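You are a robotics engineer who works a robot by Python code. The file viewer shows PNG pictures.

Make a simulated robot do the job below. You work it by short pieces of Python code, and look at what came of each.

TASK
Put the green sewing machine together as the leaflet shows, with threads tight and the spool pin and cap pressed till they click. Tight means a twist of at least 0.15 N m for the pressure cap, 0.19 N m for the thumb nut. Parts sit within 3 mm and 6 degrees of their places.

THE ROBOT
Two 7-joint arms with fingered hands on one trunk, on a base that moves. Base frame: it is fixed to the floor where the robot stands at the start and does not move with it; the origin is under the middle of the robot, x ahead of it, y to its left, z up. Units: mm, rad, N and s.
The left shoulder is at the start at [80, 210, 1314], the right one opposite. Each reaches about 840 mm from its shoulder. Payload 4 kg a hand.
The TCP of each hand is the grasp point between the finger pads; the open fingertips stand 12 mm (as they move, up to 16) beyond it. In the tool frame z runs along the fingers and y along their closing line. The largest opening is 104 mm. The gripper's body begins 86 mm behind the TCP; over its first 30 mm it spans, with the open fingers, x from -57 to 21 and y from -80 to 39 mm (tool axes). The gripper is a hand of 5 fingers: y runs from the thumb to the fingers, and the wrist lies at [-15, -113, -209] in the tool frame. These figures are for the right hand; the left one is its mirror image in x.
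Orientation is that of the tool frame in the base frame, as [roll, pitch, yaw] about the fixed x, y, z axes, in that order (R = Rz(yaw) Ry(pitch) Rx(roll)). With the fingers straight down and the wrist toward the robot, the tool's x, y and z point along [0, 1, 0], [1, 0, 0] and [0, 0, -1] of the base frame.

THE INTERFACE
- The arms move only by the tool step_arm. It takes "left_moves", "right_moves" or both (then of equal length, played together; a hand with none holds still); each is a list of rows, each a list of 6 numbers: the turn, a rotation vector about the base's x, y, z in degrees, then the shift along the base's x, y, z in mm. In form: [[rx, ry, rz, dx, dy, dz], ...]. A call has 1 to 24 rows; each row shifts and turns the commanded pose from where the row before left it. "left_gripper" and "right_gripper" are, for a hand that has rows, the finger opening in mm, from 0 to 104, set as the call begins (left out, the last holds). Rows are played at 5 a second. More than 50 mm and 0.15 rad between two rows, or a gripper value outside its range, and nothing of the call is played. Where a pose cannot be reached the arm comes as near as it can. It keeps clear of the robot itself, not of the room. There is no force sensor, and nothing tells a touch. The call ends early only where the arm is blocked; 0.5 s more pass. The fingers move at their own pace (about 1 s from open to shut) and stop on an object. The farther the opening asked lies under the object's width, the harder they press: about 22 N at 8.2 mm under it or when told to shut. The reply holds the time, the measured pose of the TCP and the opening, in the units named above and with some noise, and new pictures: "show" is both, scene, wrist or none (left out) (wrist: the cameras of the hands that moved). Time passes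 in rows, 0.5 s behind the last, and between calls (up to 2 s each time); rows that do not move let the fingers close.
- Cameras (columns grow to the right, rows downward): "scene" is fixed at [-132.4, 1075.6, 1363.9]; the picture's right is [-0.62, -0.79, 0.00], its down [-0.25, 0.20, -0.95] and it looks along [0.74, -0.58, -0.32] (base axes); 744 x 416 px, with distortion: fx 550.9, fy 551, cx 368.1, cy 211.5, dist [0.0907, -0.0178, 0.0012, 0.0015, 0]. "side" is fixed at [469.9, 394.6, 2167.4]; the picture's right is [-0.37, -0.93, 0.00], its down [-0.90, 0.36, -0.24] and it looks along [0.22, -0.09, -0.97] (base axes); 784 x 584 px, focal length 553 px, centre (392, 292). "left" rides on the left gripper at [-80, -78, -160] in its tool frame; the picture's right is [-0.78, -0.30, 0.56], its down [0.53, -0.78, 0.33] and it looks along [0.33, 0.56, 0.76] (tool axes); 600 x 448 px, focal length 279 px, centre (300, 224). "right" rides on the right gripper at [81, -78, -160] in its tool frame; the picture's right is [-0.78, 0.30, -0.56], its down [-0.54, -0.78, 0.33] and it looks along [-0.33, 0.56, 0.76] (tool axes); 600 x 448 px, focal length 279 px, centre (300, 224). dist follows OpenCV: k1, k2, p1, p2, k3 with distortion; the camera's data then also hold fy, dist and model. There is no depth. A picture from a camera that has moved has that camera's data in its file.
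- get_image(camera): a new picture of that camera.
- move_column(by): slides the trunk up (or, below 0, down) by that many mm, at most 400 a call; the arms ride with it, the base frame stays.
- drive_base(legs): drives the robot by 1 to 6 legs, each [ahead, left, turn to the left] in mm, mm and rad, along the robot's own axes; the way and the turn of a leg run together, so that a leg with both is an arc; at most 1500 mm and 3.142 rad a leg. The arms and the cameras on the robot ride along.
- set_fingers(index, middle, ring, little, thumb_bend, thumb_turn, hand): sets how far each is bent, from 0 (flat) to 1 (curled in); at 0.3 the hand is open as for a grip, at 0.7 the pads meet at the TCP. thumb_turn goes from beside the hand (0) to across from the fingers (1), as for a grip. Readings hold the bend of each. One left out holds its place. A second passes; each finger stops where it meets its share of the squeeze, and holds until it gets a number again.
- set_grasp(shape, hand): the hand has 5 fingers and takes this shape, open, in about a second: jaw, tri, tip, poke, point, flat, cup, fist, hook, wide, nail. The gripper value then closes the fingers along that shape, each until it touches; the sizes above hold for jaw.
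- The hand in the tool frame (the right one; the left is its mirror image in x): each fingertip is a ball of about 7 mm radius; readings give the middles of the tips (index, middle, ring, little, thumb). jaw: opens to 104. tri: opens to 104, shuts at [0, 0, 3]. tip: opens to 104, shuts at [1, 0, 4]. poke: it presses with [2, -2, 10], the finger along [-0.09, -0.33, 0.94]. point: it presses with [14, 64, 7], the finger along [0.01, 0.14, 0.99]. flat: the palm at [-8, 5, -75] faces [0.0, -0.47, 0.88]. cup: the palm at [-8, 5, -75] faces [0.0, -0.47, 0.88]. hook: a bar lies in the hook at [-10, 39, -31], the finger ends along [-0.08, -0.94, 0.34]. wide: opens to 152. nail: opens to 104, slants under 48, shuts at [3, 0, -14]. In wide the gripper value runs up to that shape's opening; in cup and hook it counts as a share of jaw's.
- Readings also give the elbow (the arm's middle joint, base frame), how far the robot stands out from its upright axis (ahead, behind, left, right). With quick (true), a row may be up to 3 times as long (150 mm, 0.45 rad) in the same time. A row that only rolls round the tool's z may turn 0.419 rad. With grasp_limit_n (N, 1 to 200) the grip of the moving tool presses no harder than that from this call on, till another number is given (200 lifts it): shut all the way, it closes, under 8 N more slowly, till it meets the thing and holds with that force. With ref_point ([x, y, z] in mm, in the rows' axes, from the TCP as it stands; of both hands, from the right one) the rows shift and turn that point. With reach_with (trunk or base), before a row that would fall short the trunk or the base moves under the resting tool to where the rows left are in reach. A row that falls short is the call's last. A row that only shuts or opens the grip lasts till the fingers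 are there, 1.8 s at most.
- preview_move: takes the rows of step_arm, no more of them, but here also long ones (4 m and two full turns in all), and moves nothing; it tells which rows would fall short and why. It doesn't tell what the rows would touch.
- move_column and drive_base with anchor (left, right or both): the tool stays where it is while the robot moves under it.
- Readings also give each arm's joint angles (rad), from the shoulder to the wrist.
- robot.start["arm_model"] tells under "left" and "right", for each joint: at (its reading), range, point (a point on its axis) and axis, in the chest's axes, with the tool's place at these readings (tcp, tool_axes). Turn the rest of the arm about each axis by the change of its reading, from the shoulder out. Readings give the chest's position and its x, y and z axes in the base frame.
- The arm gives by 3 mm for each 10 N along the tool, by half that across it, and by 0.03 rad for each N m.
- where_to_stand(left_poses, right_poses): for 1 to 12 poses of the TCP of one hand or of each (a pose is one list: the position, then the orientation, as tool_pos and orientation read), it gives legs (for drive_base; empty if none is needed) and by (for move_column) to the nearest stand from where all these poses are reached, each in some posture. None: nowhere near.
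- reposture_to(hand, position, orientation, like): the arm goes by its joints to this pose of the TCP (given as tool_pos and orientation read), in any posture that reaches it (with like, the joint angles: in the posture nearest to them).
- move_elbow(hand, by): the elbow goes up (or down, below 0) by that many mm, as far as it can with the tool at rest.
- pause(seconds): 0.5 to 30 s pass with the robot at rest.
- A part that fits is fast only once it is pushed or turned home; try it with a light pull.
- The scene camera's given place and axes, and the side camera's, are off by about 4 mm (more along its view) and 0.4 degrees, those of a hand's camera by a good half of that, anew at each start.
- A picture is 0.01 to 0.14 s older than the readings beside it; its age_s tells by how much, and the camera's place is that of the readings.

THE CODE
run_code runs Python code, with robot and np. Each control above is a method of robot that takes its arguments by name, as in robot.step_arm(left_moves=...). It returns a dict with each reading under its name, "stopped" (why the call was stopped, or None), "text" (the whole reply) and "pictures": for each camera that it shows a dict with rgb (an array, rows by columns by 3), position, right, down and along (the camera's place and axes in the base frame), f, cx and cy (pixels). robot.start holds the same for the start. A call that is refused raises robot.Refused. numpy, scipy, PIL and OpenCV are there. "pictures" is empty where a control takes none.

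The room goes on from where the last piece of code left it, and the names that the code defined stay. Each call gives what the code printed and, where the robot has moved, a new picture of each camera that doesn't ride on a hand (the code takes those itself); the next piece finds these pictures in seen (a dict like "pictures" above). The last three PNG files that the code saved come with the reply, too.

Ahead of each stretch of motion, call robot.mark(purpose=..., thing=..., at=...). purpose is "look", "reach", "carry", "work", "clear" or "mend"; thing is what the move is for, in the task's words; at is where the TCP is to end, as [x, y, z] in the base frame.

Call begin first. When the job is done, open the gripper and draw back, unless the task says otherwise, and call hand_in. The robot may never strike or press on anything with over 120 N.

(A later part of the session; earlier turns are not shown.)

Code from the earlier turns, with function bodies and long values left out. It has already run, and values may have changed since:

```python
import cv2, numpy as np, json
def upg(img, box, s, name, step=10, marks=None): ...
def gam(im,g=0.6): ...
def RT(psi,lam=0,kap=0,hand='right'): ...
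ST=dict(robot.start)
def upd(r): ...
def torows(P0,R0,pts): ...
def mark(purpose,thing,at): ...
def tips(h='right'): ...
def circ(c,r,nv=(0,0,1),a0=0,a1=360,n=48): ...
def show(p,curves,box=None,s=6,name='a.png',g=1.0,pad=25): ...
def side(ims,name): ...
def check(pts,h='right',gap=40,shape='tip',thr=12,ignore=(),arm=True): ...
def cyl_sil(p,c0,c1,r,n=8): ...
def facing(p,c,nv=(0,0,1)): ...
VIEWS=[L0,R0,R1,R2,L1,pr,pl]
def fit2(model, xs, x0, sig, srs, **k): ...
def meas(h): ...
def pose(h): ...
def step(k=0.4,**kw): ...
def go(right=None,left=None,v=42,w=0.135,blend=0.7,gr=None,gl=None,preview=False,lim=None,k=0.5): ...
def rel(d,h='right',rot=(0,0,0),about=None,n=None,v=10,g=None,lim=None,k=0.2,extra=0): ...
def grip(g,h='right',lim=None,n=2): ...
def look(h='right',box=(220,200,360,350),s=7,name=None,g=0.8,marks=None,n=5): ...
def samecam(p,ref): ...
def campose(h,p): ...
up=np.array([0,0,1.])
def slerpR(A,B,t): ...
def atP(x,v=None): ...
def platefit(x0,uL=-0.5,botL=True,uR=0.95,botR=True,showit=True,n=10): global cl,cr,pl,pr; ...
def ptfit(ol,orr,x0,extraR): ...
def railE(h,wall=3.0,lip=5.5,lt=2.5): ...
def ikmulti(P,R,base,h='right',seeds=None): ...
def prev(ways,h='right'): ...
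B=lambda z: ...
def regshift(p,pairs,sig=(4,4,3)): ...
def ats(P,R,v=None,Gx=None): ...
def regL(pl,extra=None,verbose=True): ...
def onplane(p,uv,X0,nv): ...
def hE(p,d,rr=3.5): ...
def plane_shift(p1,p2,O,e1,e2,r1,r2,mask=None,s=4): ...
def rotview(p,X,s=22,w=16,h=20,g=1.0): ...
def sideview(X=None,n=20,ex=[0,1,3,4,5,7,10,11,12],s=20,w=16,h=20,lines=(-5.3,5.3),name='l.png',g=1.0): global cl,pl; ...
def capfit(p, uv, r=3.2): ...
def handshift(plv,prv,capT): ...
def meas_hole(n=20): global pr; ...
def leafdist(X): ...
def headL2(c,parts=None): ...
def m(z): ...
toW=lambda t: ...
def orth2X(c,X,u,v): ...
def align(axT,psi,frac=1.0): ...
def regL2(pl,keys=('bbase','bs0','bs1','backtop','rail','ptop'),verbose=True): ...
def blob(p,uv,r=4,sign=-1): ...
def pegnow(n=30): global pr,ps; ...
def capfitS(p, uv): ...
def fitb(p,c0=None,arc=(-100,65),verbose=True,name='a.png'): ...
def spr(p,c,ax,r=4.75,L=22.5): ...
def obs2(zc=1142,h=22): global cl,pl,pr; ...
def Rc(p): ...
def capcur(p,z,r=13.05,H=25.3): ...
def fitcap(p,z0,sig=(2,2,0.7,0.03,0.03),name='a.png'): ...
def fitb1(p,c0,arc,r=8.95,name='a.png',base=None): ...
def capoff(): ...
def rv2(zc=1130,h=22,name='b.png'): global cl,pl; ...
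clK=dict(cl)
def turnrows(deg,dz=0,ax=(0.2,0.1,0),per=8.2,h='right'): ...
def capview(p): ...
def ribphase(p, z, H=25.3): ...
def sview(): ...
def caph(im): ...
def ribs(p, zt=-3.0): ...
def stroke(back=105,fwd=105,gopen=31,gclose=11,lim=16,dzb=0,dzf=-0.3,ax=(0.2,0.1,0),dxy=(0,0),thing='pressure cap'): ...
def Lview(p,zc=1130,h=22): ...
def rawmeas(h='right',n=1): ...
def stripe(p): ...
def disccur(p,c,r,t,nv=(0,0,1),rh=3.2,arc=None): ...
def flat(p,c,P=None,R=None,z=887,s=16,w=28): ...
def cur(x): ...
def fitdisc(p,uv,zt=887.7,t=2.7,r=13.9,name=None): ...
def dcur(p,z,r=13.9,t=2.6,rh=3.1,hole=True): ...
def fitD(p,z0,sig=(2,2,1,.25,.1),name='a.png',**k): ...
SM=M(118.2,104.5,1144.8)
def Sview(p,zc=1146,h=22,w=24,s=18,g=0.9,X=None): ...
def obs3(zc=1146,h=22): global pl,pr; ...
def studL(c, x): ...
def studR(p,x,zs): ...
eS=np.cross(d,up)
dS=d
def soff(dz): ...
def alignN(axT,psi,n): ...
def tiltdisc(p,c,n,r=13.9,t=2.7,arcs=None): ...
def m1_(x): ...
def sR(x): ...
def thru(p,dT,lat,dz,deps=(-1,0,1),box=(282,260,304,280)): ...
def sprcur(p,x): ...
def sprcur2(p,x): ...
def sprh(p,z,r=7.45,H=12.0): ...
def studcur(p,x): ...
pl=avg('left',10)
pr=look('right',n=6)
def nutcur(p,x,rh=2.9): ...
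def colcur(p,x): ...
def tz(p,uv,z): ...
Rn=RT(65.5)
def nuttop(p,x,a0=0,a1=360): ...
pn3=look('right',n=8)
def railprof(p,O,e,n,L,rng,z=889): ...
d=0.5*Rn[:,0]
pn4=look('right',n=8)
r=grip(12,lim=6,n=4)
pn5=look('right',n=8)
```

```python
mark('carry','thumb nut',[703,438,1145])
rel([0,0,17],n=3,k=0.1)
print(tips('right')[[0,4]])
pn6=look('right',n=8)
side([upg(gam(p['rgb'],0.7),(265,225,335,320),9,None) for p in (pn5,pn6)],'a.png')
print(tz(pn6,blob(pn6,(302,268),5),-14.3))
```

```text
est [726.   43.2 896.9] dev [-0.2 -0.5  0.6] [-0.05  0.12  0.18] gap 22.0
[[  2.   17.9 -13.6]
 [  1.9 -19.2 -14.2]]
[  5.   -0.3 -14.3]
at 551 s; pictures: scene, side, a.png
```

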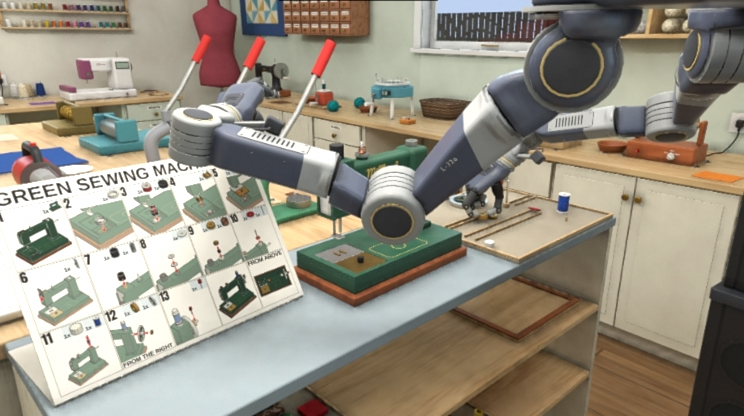

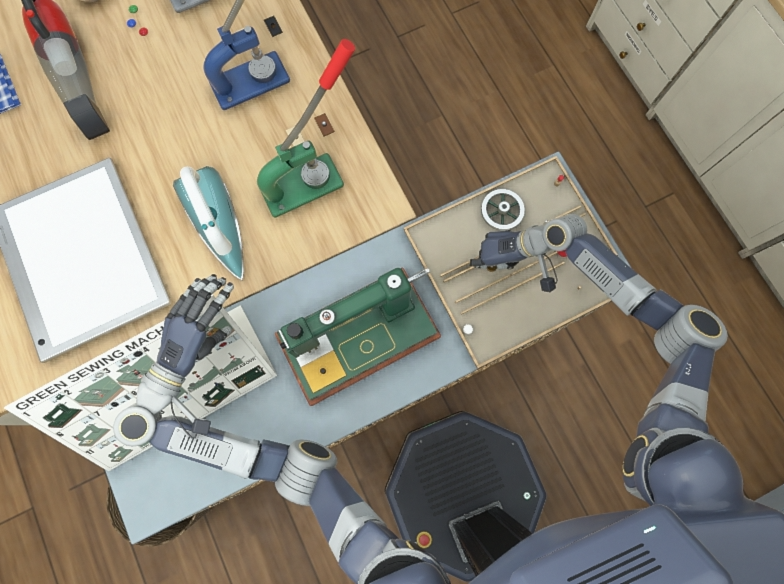

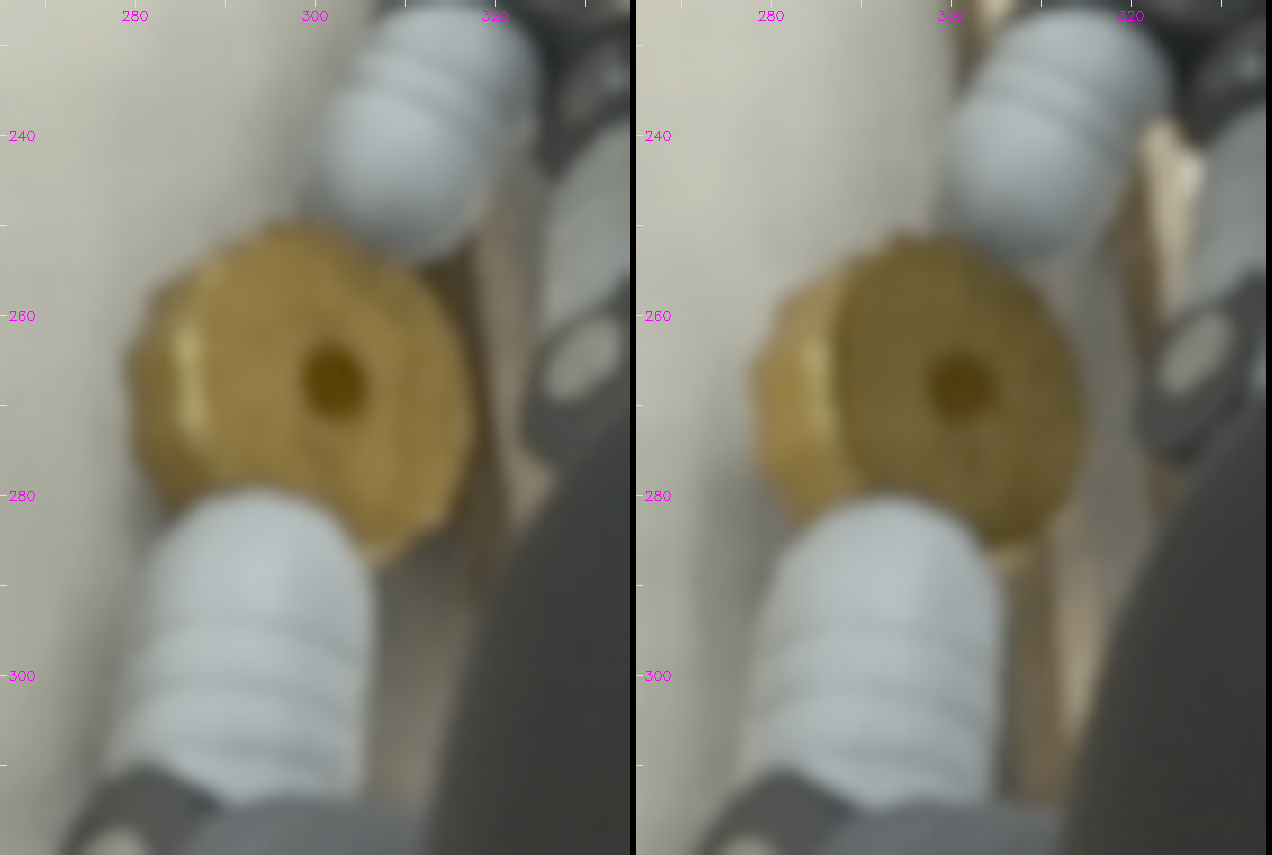

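```python
upd(robot.pause(seconds=2))
print(tips('right')[[0,4]],ST['right_finger_gap'])
pn7=look('right',n=10)
def nuth(p,z,r=12.15,H=9.5):
    P_,R_=p['tool']; ax=R_@np.array([z[3],z[4],-1.]); ax/=np.linalg.norm(ax); c=P_+R_@z[:3]; f=facing(p,c,ax)
    return [circ(c,r,ax,f+150,f+265,24),circ(c,r,ax,f+80,f+105,5),circ(c-H*ax,r,ax,f-80,f+5,18),circ(c,2.8,ax,n=14)]
z0=np.array([4.5,0.3,-13.5,0,0]); ims=[]
for p in (pn5,pn6,pn7):
    z=fit2(lambda z:[(p,e) for e in nuth(p,z)],z0,z0,[2,2,1.0,0.2,0.1],(2.5,1.5,1.2)); print(z.round(3),fit2.info)
    ims.append(show(p,nuth(p,z),box=(270,240,325,300),s=10,name=None,g=0.7))
side(ims,'a.png')
```

```text
[[  2.   17.9 -13.6]
 [  1.9 -19.2 -14.2]] 22.1
[  4.212   0.352 -14.157  -0.009   0.031] (56, 0.17)
[  3.34    1.435 -10.81   -0.009   0.114] (59, 0.25)
[  3.344   1.423 -10.749  -0.004   0.109] (60, 0.22)
at 553 s; pictures: scene, side, a.png
```

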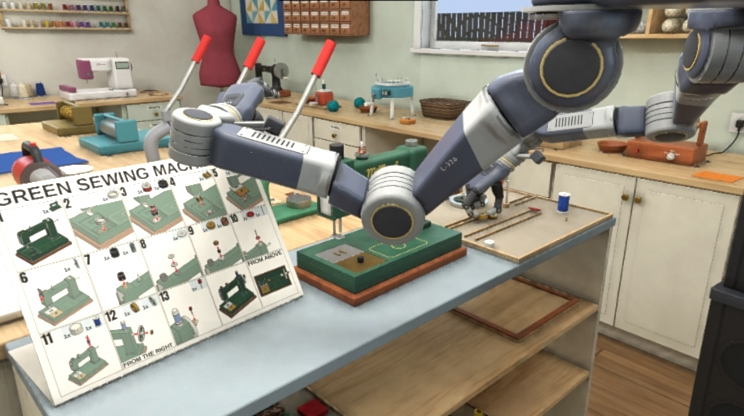

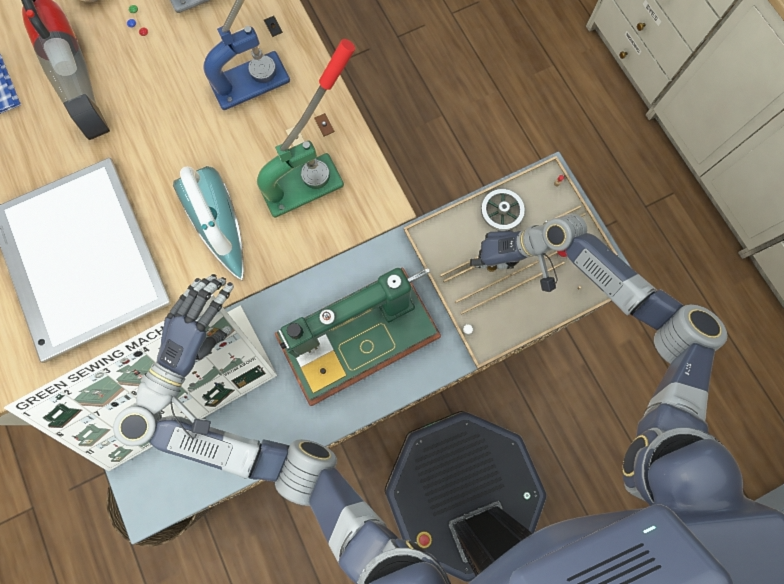

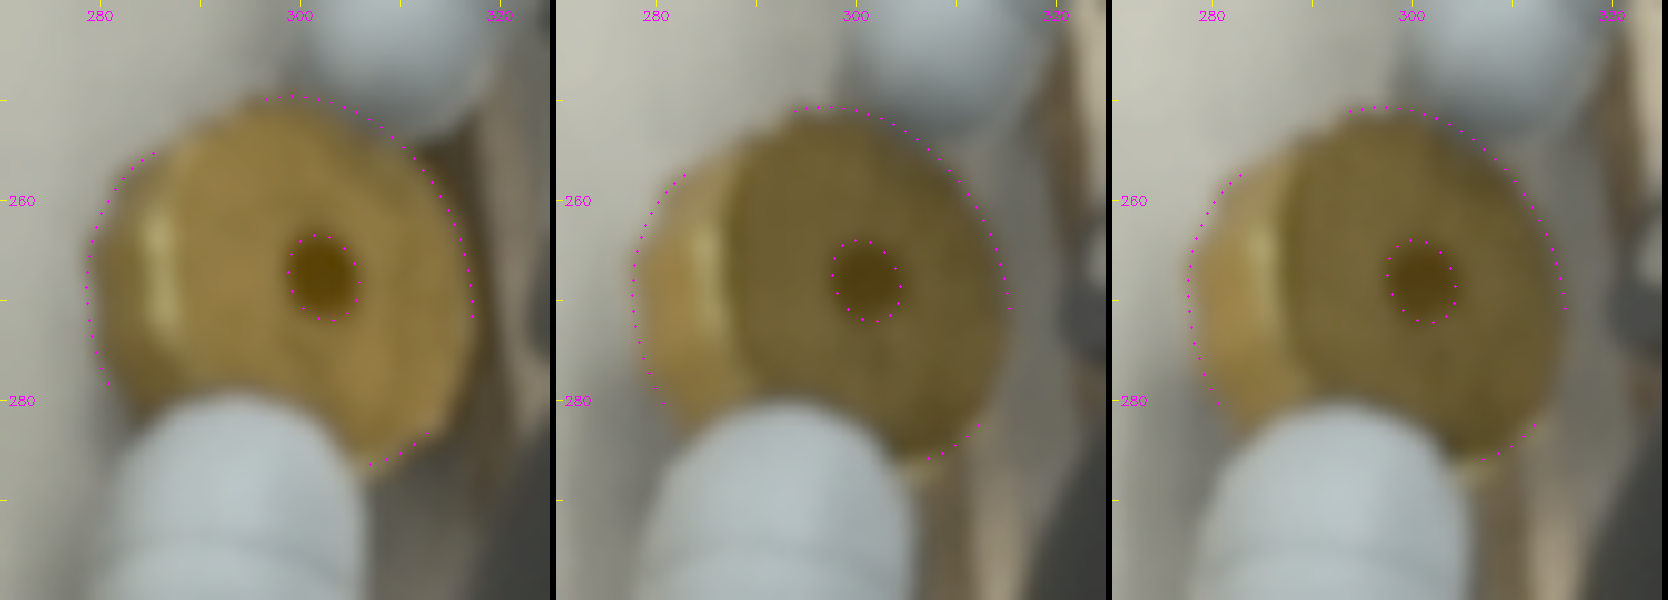

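```python
nN=np.array([-0.01,0.08,-1]); Rp=alignN(nN,24,up)
Gb=np.array([3.9,-0.2,-3.0])
P0,R0=pose('right')
Pend=np.array([704.3,440.0,1148+5.5])-Rp@Gb
ways=[(P0+[0,5,90],slerpR(R0,Rp,0.08),32),(np.array([718,110,1120.]),slerpR(R0,Rp,0.35),40),(np.array([708,260,1185.]),slerpR(R0,Rp,0.75),40),(Pend+[0,-30,20],Rp,34),(Pend,Rp,12)]
pts=go(right=ways,preview=True); check(pts['right'],gap=24,shape='tip',thr=20)
```

```text
20 every row is in reach
right 
clear 20 ikerr 0.0 {'index/table': (np.float64(14.1), 0), 'index/nut': (np.float64(1.8), 0), 'thumb/table': (np.float64(13.6), 0), 'thumb/nut': (np.float64(2.7), 0), 'thumb/collar': (np.float64(13.2), 0), 'index/stud': (np.float64(8.0), 18), 'thumb/stud': (np.float64(6.2), 19), 'thumb/discs': (np.float64(14.7), 19), 'index/discs': (np.float64(18.7), 19)} [-0.16  1.7  -1.63  1.21  1.09 -1.17  1.08]
at 553 s; pictures: scene, side
```

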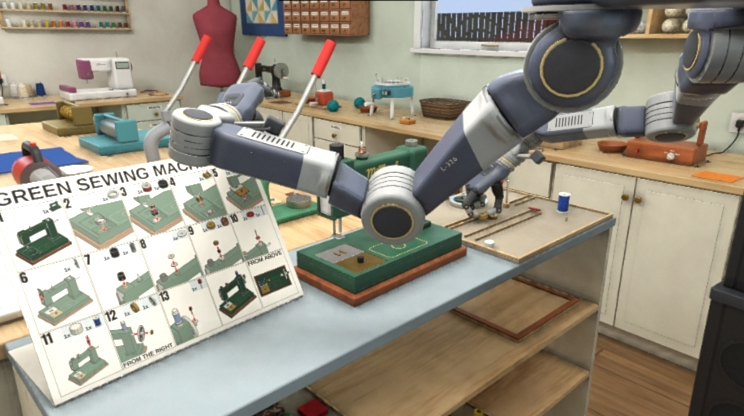

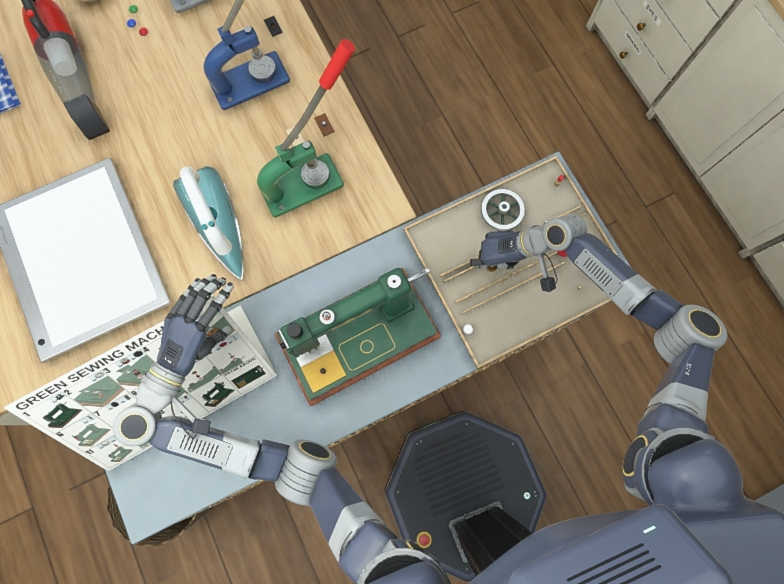

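```python
go(right=ways,k=0.3)
print(tips('right')[[0,4]])
obs3(1146,22)
upg(gam(pr['rgb'],0.8),(255,235,330,310),11,'a.png')
```

```text
right n 20 at [ 704.3  437.  1150.7] err [-2.   0.4  0.1] [0.03 0.2  0.24] gap 21.6 q [-0.16  1.7  -1.61  1.22  1.08 -1.19  1.08] elb [ 551.   70. 1356.]
[[  3.1  18.  -14.1]
 [  2.5 -18.4 -14. ]]
at 558 s; pictures: scene, side, b.png, a.png
```

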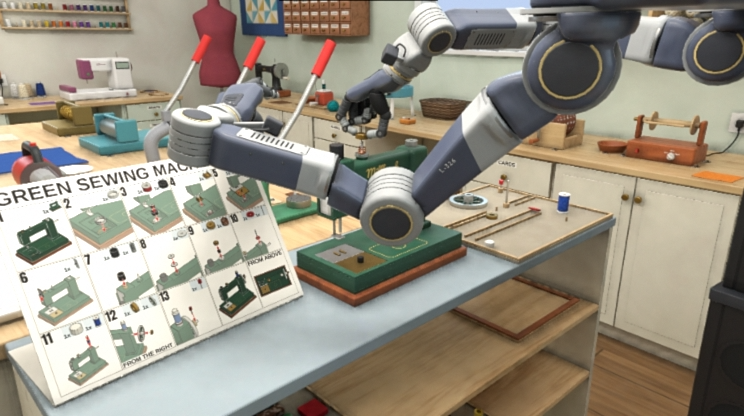

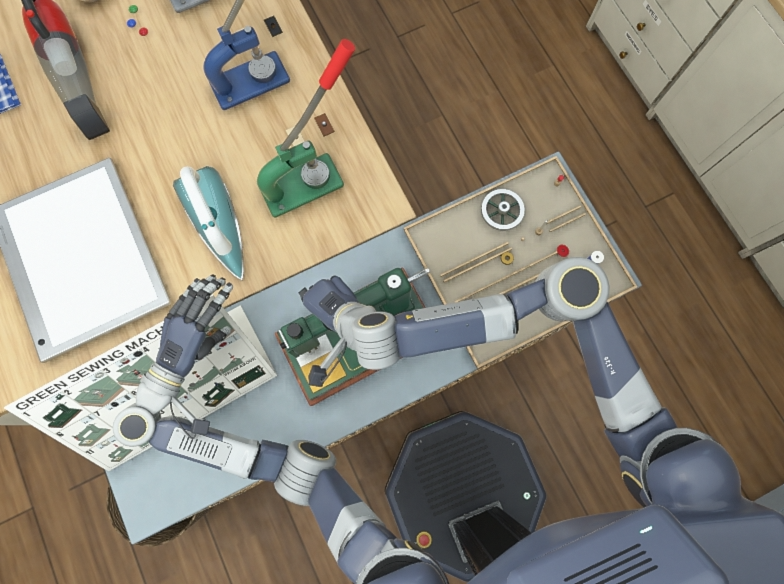

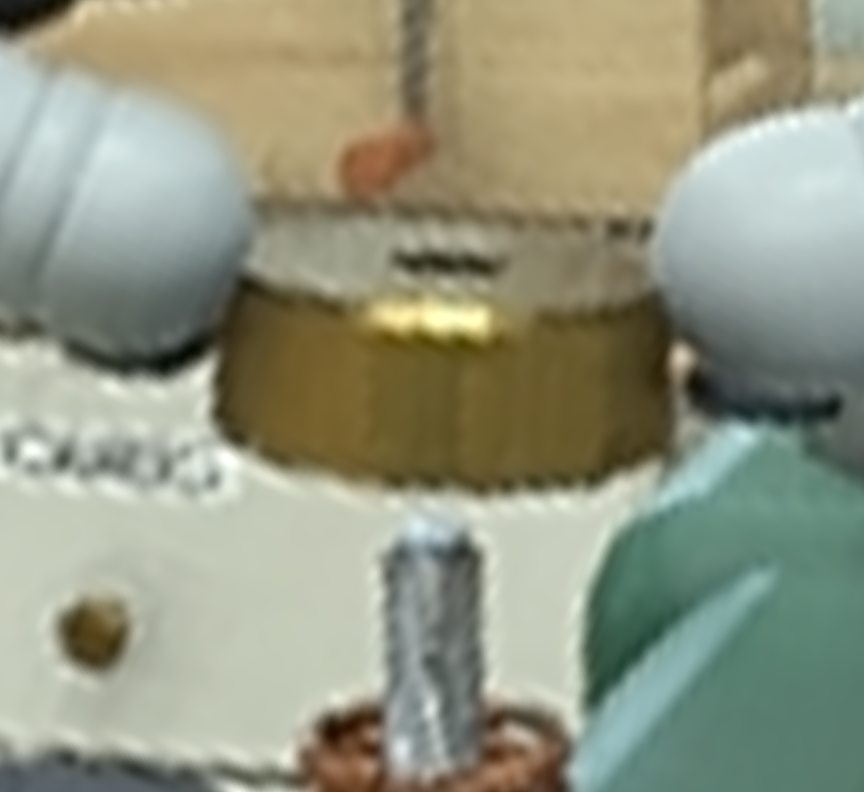

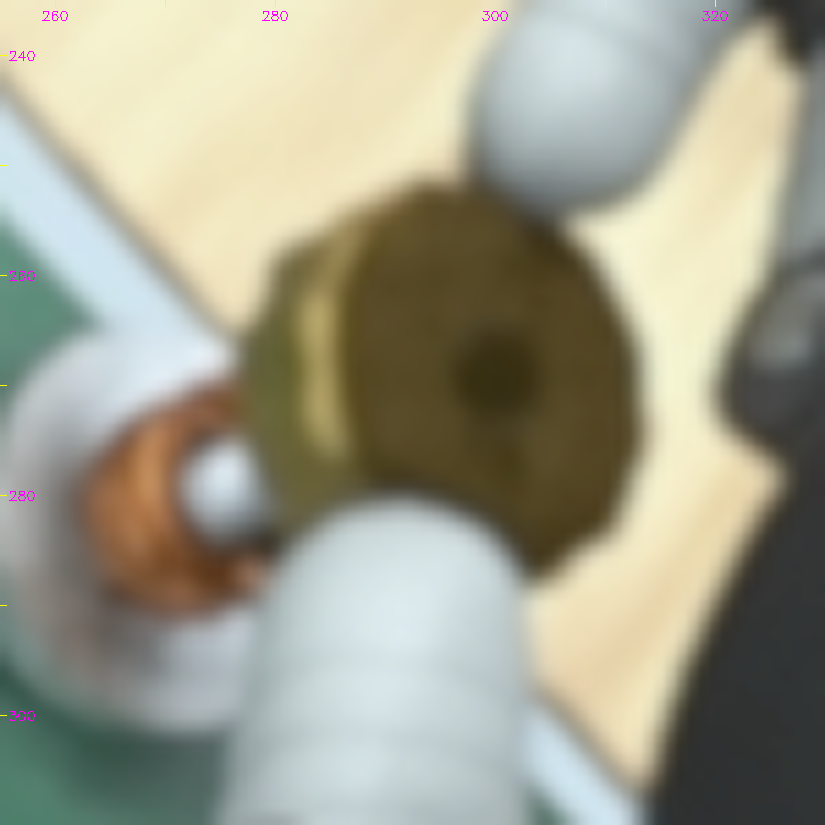

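```python
def lcam(pl):
    c=samecam(pl,clK); c['rgb']=pl['rgb']; c['f32']=pl['f32']; return c
S0=np.r_[SM[:2],1145.0]
def nutjoint(pr,cl,x,H=9.3,r=12.2):
    # x: nut bottom centre from the stud top (3), tilt (2), shift of the right camera's frame (3)
    ax=np.array([x[3],x[4],1.]); ax/=np.linalg.norm(ax); cb=S0+x[:3]; ct=cb+H*ax; o=x[5:8]
    fl=facing(cl,ct,ax); fr=facing(pr,ct+o,ax); fd=facing(pr,S0+o)
    L=[circ(cb,r,ax,fl-70,fl+70,24),circ(ct,r-0.2,ax,fl-65,fl-25,7),circ(ct,r-0.2,ax,fl+25,fl+65,7)]+cyl_sil(cl,cb,cb+5*ax,r,5)
    Rr=[circ(ct+o,r,ax,fr+150,fr+265,24),circ(ct+o,r,ax,fr+80,fr+105,5),circ(cb+o,r,ax,fr-80,fr+5,18),circ(ct+o,2.8,ax,n=14)]
    D=[circ(S0+o-23.8*up,13.9,(0,0,1),fd+235,fd+275,8),circ(S0+o-28.6*up,13.9,(0,0,1),fd-80,fd+60,20)]
    return L,Rr,D
def fitnut(pr,pl,x0,name='a.png',sig=(2,2,1,0.15,0.15,2,2,1.5)):
    cl=lcam(pl)
    def mod(x):
        L,Rr,D=nutjoint(pr,cl,x); return [(cl,e) for e in L]+[(pr,e) for e in Rr+D]
    x=fit2(mod,x0,x0,sig,(2.5,1.8,1.2)); L,Rr,D=nutjoint(pr,cl,x)
    print('lat',round(x[:3]@eS,2),'dep',round(x[:3]@dS,2),'dz',round(x[2],2),'tilt lat,dep',np.degrees([x[3:5]@eS[:2],x[3:5]@dS[:2]]).round(1),'off',x[5:].round(1),fit2.info)
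    side([show(cl,L+[circ(S0,2.2,n=12)],s=14,name=None,pad=8),show(pr,Rr+D+cyl_sil(pr,S0+x[5:]-20*up,S0+x[5:],2.8),s=12,name=None,pad=6,g=0.8)],name)
    return x
o0=np.array([704.5,440.2,1148])-S0; print(S0,o0)
xj=fitnut(pr,pl,np.r_[0.6*eS+5.3*up,0.07*eS[:2],o0])
```

```text
[ 705.269  439.602 1145.   ] [-0.769  0.598  3.   ]
lat 0.75 dep -1.67 dz 5.41 tilt lat,dep [2.1 3.3] off [ 1.5 -0.6 -0.7] (133, 0.31)
at 558 s; pictures: a.png
```

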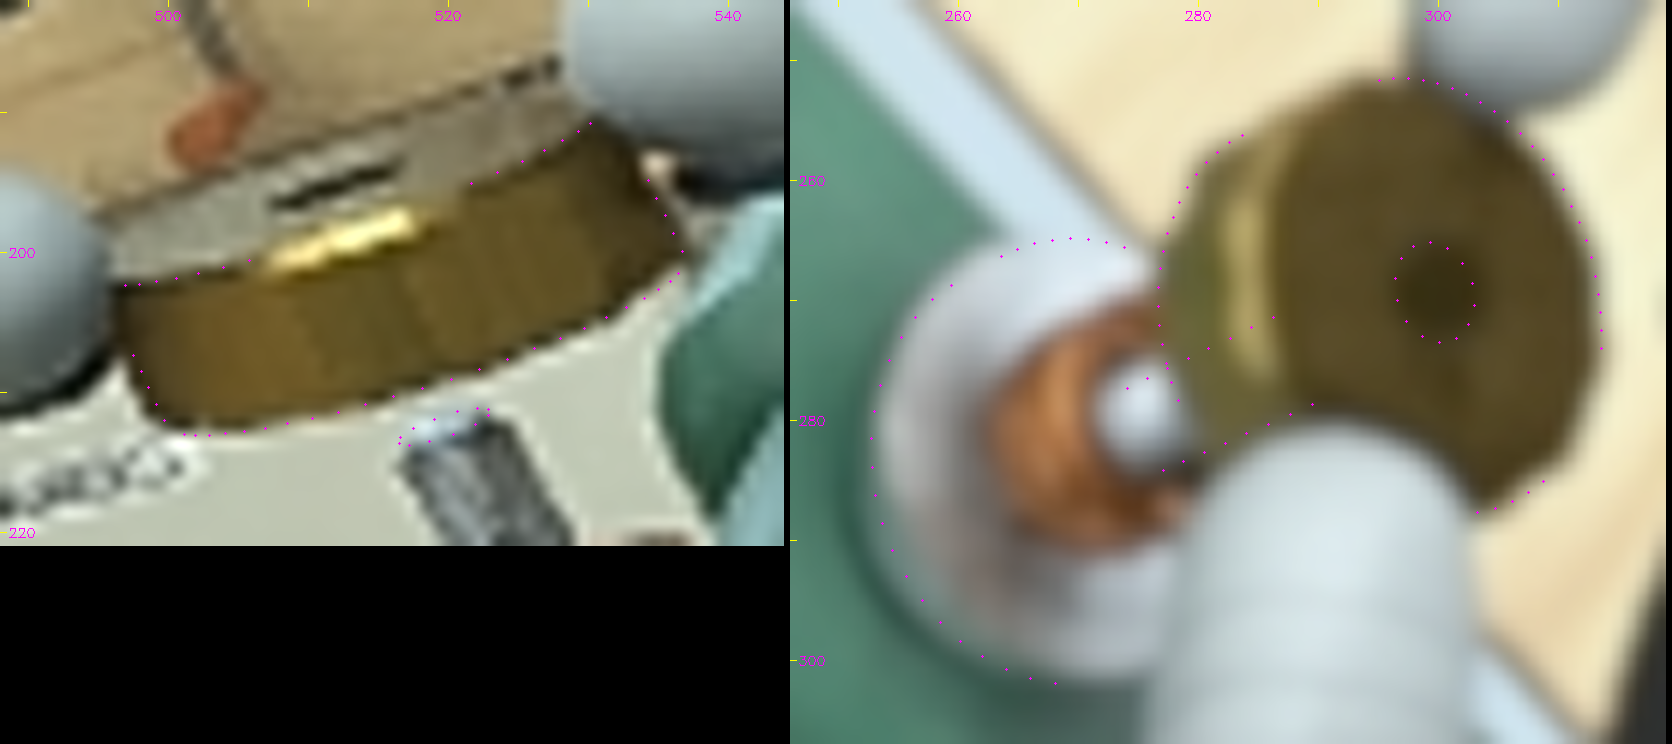

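```python
def nutmove(x,dz,tl=None,fr=1.0,n=2,extra=(0,0,0)):
    P_,R_=pose('right'); t=np.r_[x[3:5],0] if tl is None else np.radians(tl[0])*eS+np.radians(tl[1])*dS
    rot=np.degrees(np.cross(t,up))
    rel(-fr*np.r_[x[:2],0]+dz*up+np.array(extra),rot=rot,about=R_@np.array([4.0,0,-2.5]),n=n,k=0)
nutmove(xj,-3.3,tl=(2.8,2.3))
obs3(1146,22)
xj2=fitnut(pr,pl,np.r_[2.1*up,0,0,xj[5:]])
```

```text
est [ 707.   435.4 1147.5] dev [-0.6 -0.2 -0.1] [-0.16 -0.06  0.09] gap 21.6
lat -0.24 dep 0.32 dz 1.84 tilt lat,dep [0.4 0.8] off [ 1.8 -0.9 -1.4] (125, 0.29)
at 558 s; pictures: scene, side, b.png, a.png
```

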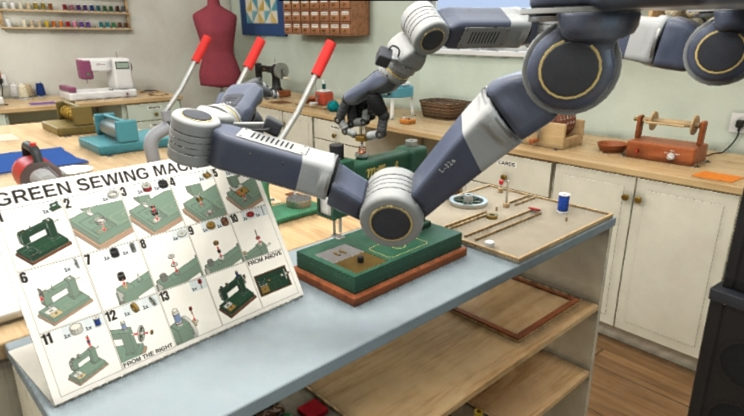

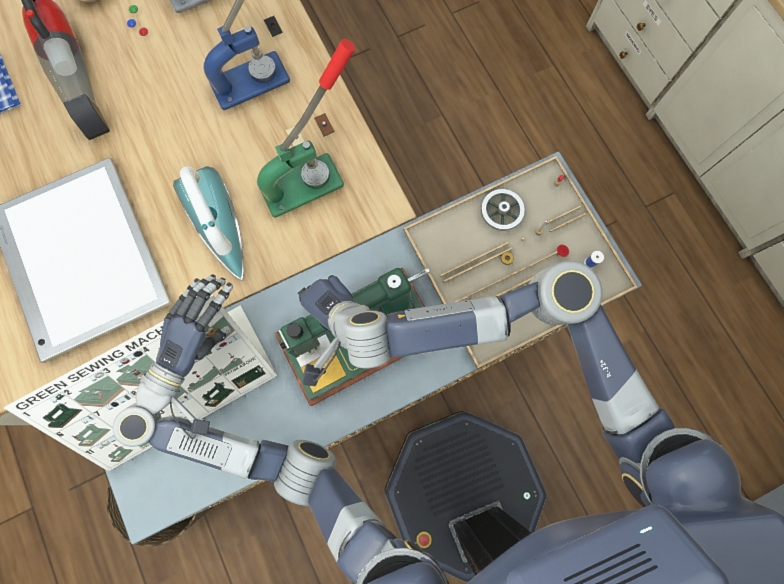

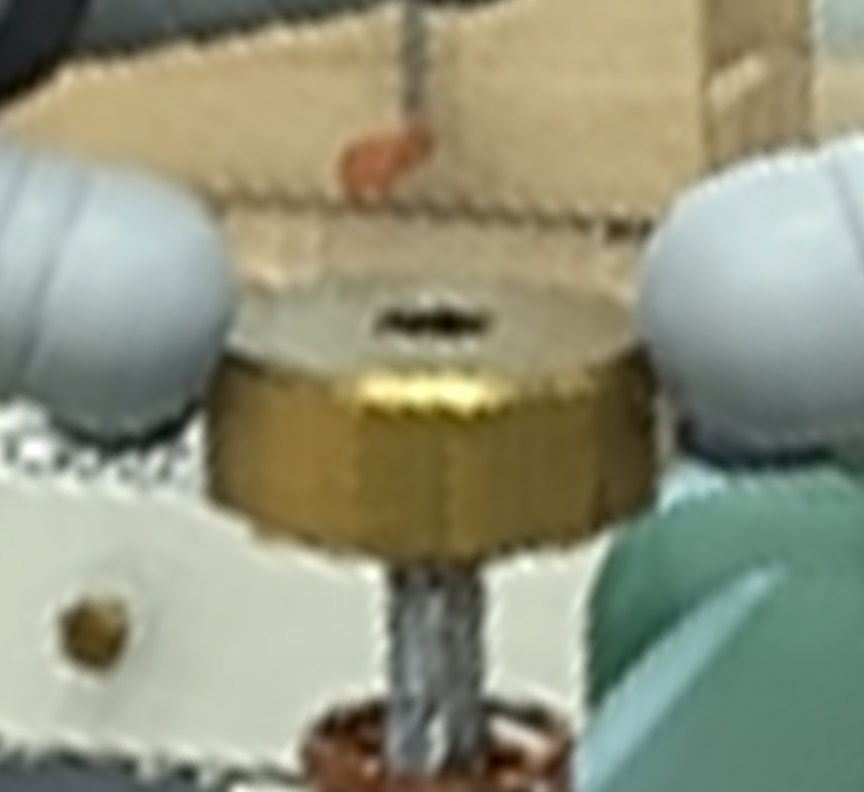

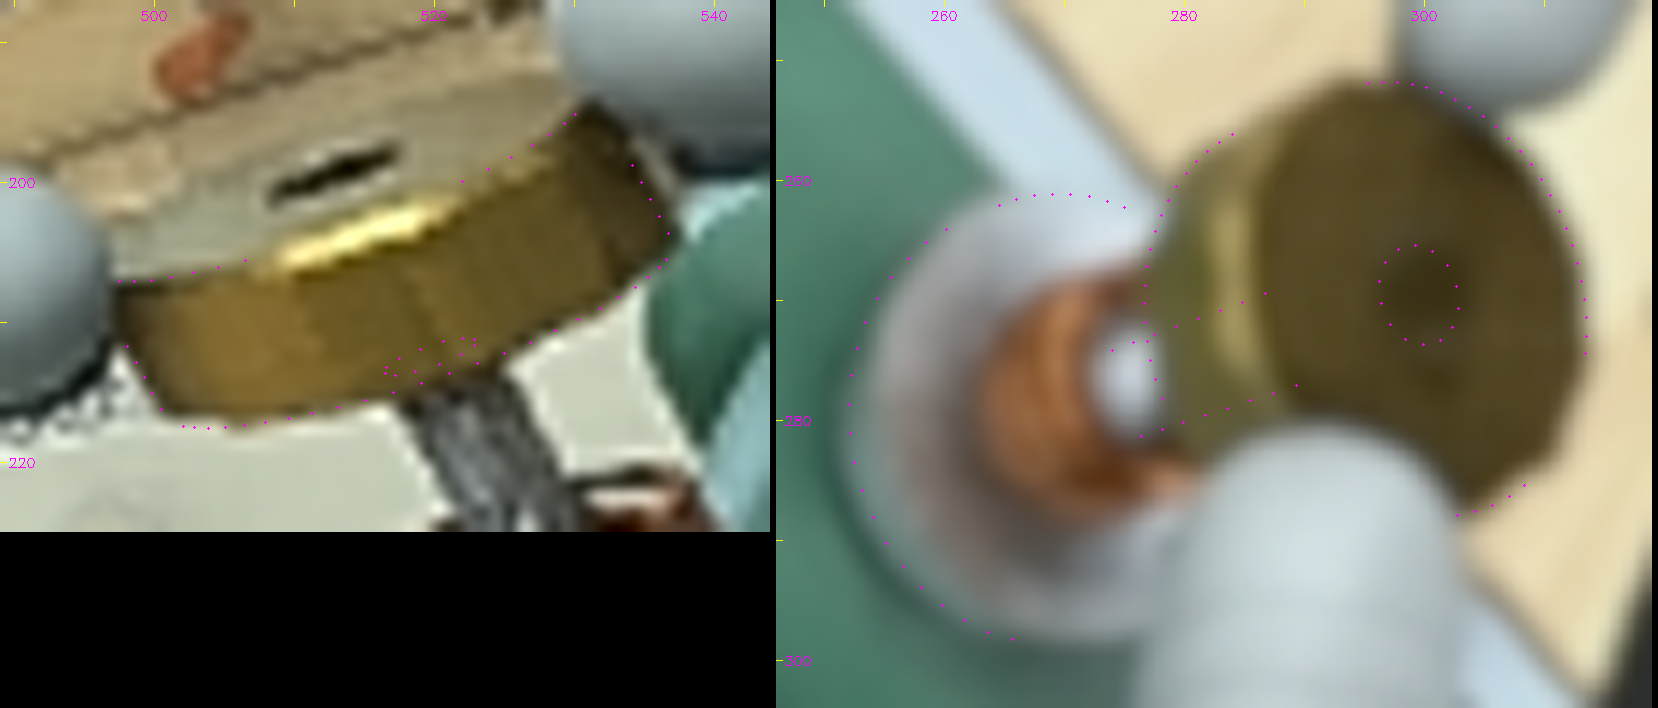

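```python
rel(0.2*eS-0.5*dS-4.8*up,n=3,k=0)
print(tips('right')[[0,4]])
obs3(1146,22)
xj3=fitnut(pr,pl,np.r_[-2.5*up,0,0,xj2[5:]])
```

```text
est [ 706.6  435.7 1142.7] dev [-0.2  0.5 -0.8] [-0.07 -0.12  0.14] gap 21.3
[[  3.1  18.  -14.1]
 [  2.5 -18.4 -14. ]]
lat -0.43 dep -0.05 dz -2.5 tilt lat,dep [0.3 3.5] off [ 0.9 -0.1 -2.2] (123, 0.27)
at 559 s; pictures: scene, side, b.png, a.png
```

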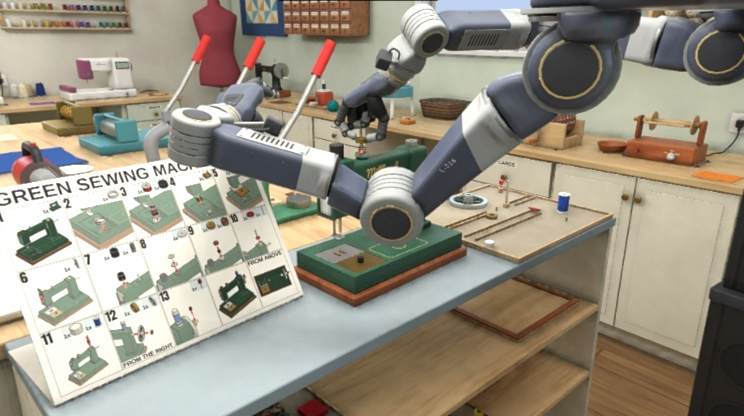

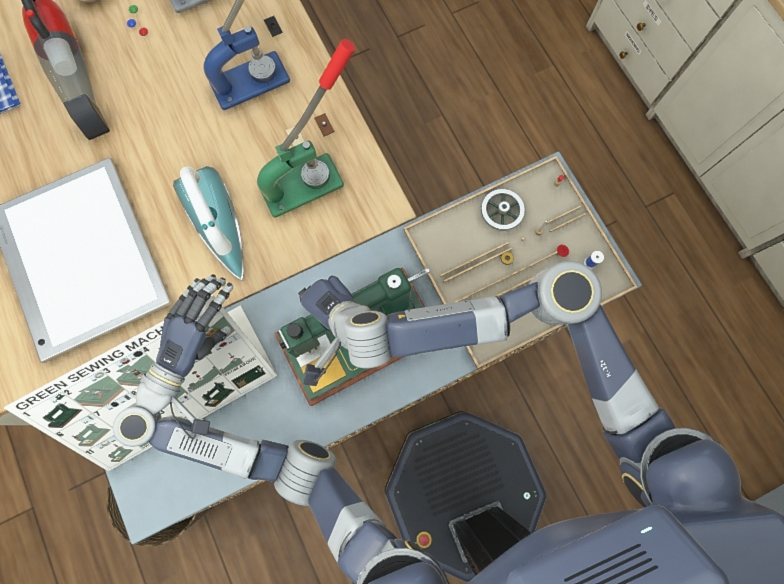

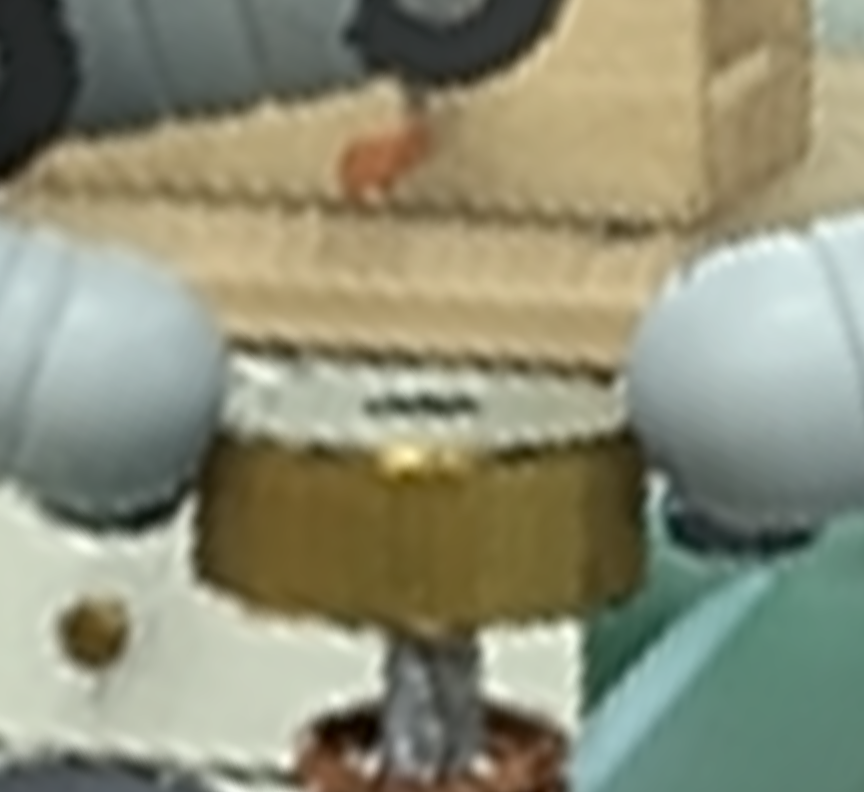

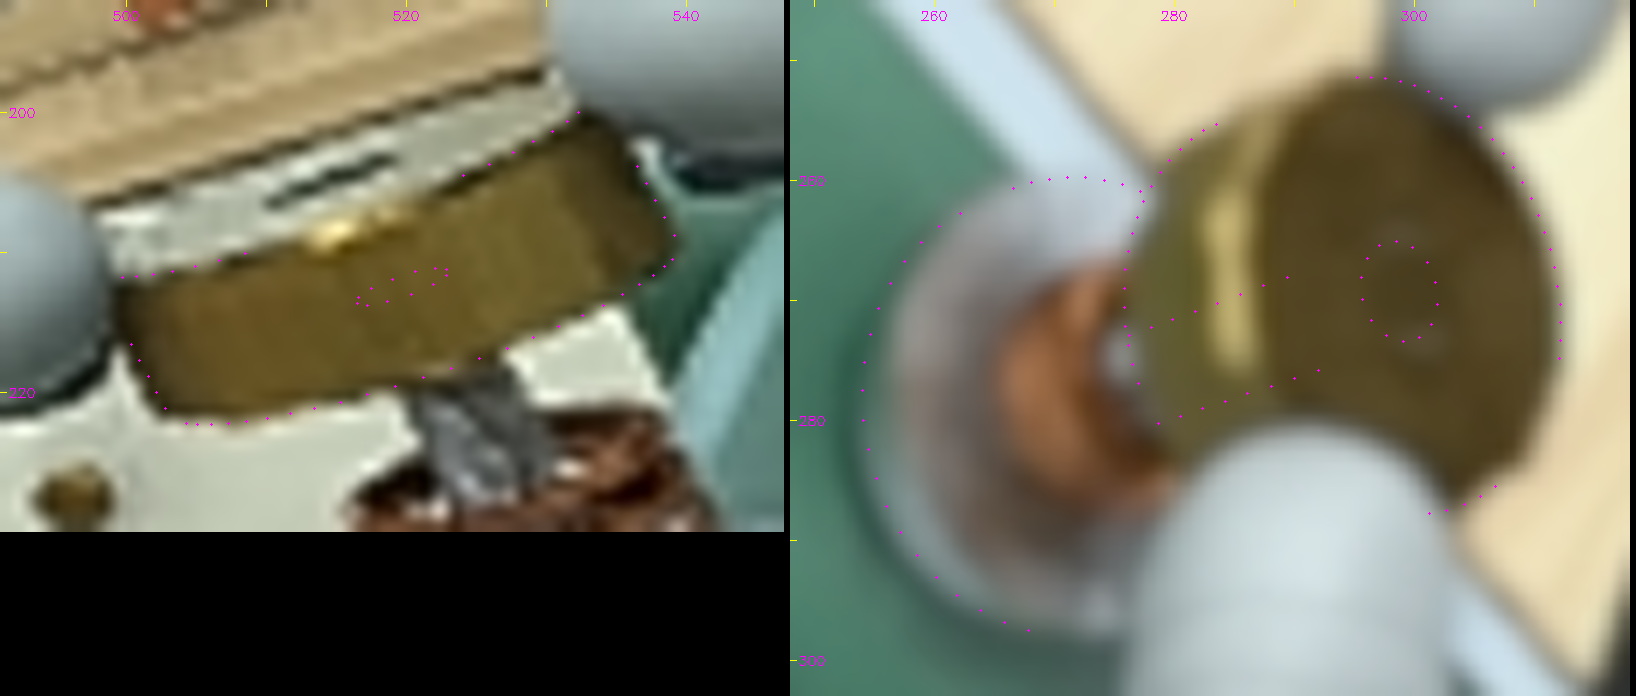

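```python
rel(0.4*eS-0.5*dS-3.0*up,n=2,k=0)
print(tips('right')[[0,4]])
obs3(1146,22)
xj4=fitnut(pr,pl,np.r_[-4.5*up,0,0,xj3[5:]],sig=(2,2,2,0.15,0.15,2,2,1.5))
```

```text
est [ 706.   436.  1139.7] dev [-0.6  0.3  1.5] [-0.08 -0.17  0.18] gap 21.3
[[  3.3  17.  -14.3]
 [  2.5 -18.4 -14. ]]
lat 0.15 dep -0.92 dz -6.53 tilt lat,dep [-1.3  1. ] off [ 1.3 -0.6 -3.7] (120, 0.28)
at 560 s; pictures: scene, side, b.png, a.png
```

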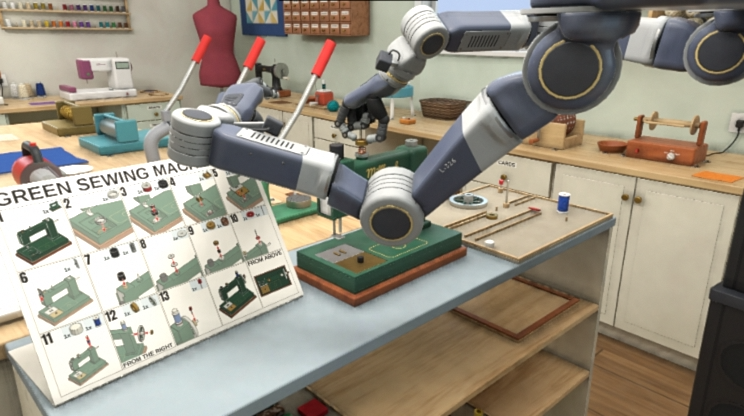

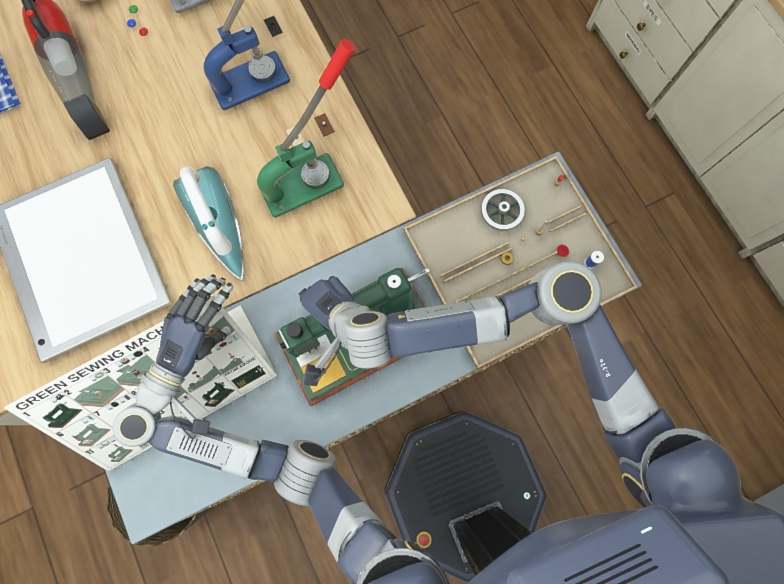

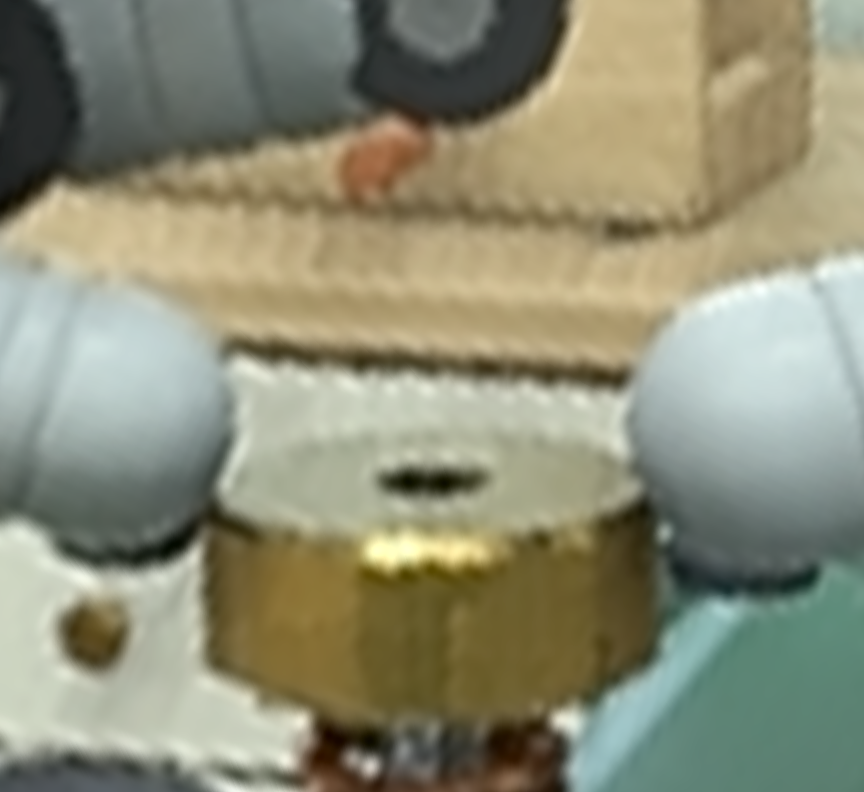

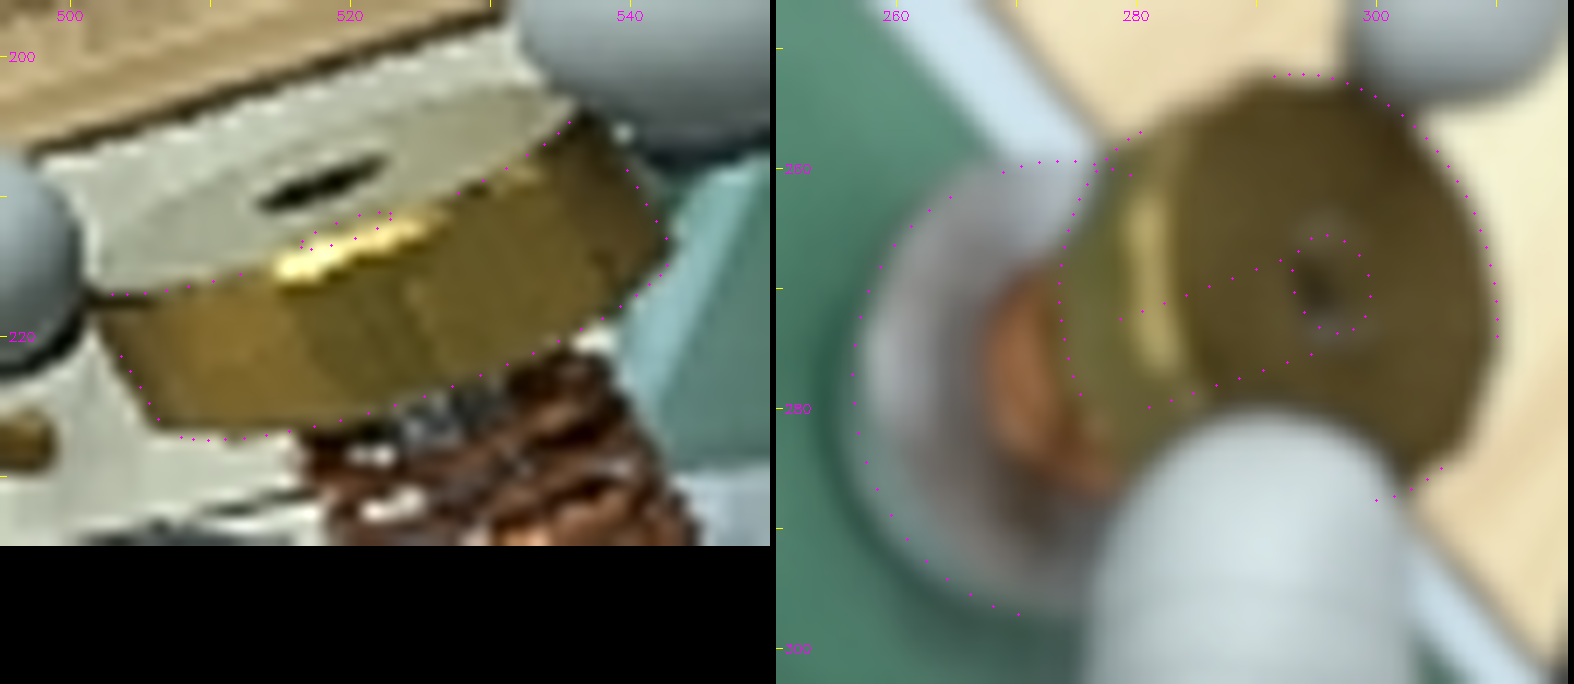

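```python
R1_=RT(28); Pt=np.array([704.4,437.7,1150.0])-R1_@np.array([0,0.7,0])
mark('work','thumb nut',Pt)
P0,R0=pose('right')
rows=[[0.]*6]+torows(P0,R0,[(P0+(Pt-P0)*t,slerpR(R0,R1_,t)) for t in (0.3,0.75,1.0)])
r=step(k=0.2,right_moves=rows,right_gripper=42,grasp_limit_n=200); print(step.dev)
r=upd(robot.set_grasp(shape='tri',hand='right'))
obs3(1142,22)
print(tips('right')[[0,1,4]])
```

```text
[-0.82  -1.606  0.72 ]
[[  8.   54.7   3.3]
 [ -8.6  51.    3.7]
 [  2.1 -58.3   2.1]]
at 563 s; pictures: scene, side, a.png, b.png
```

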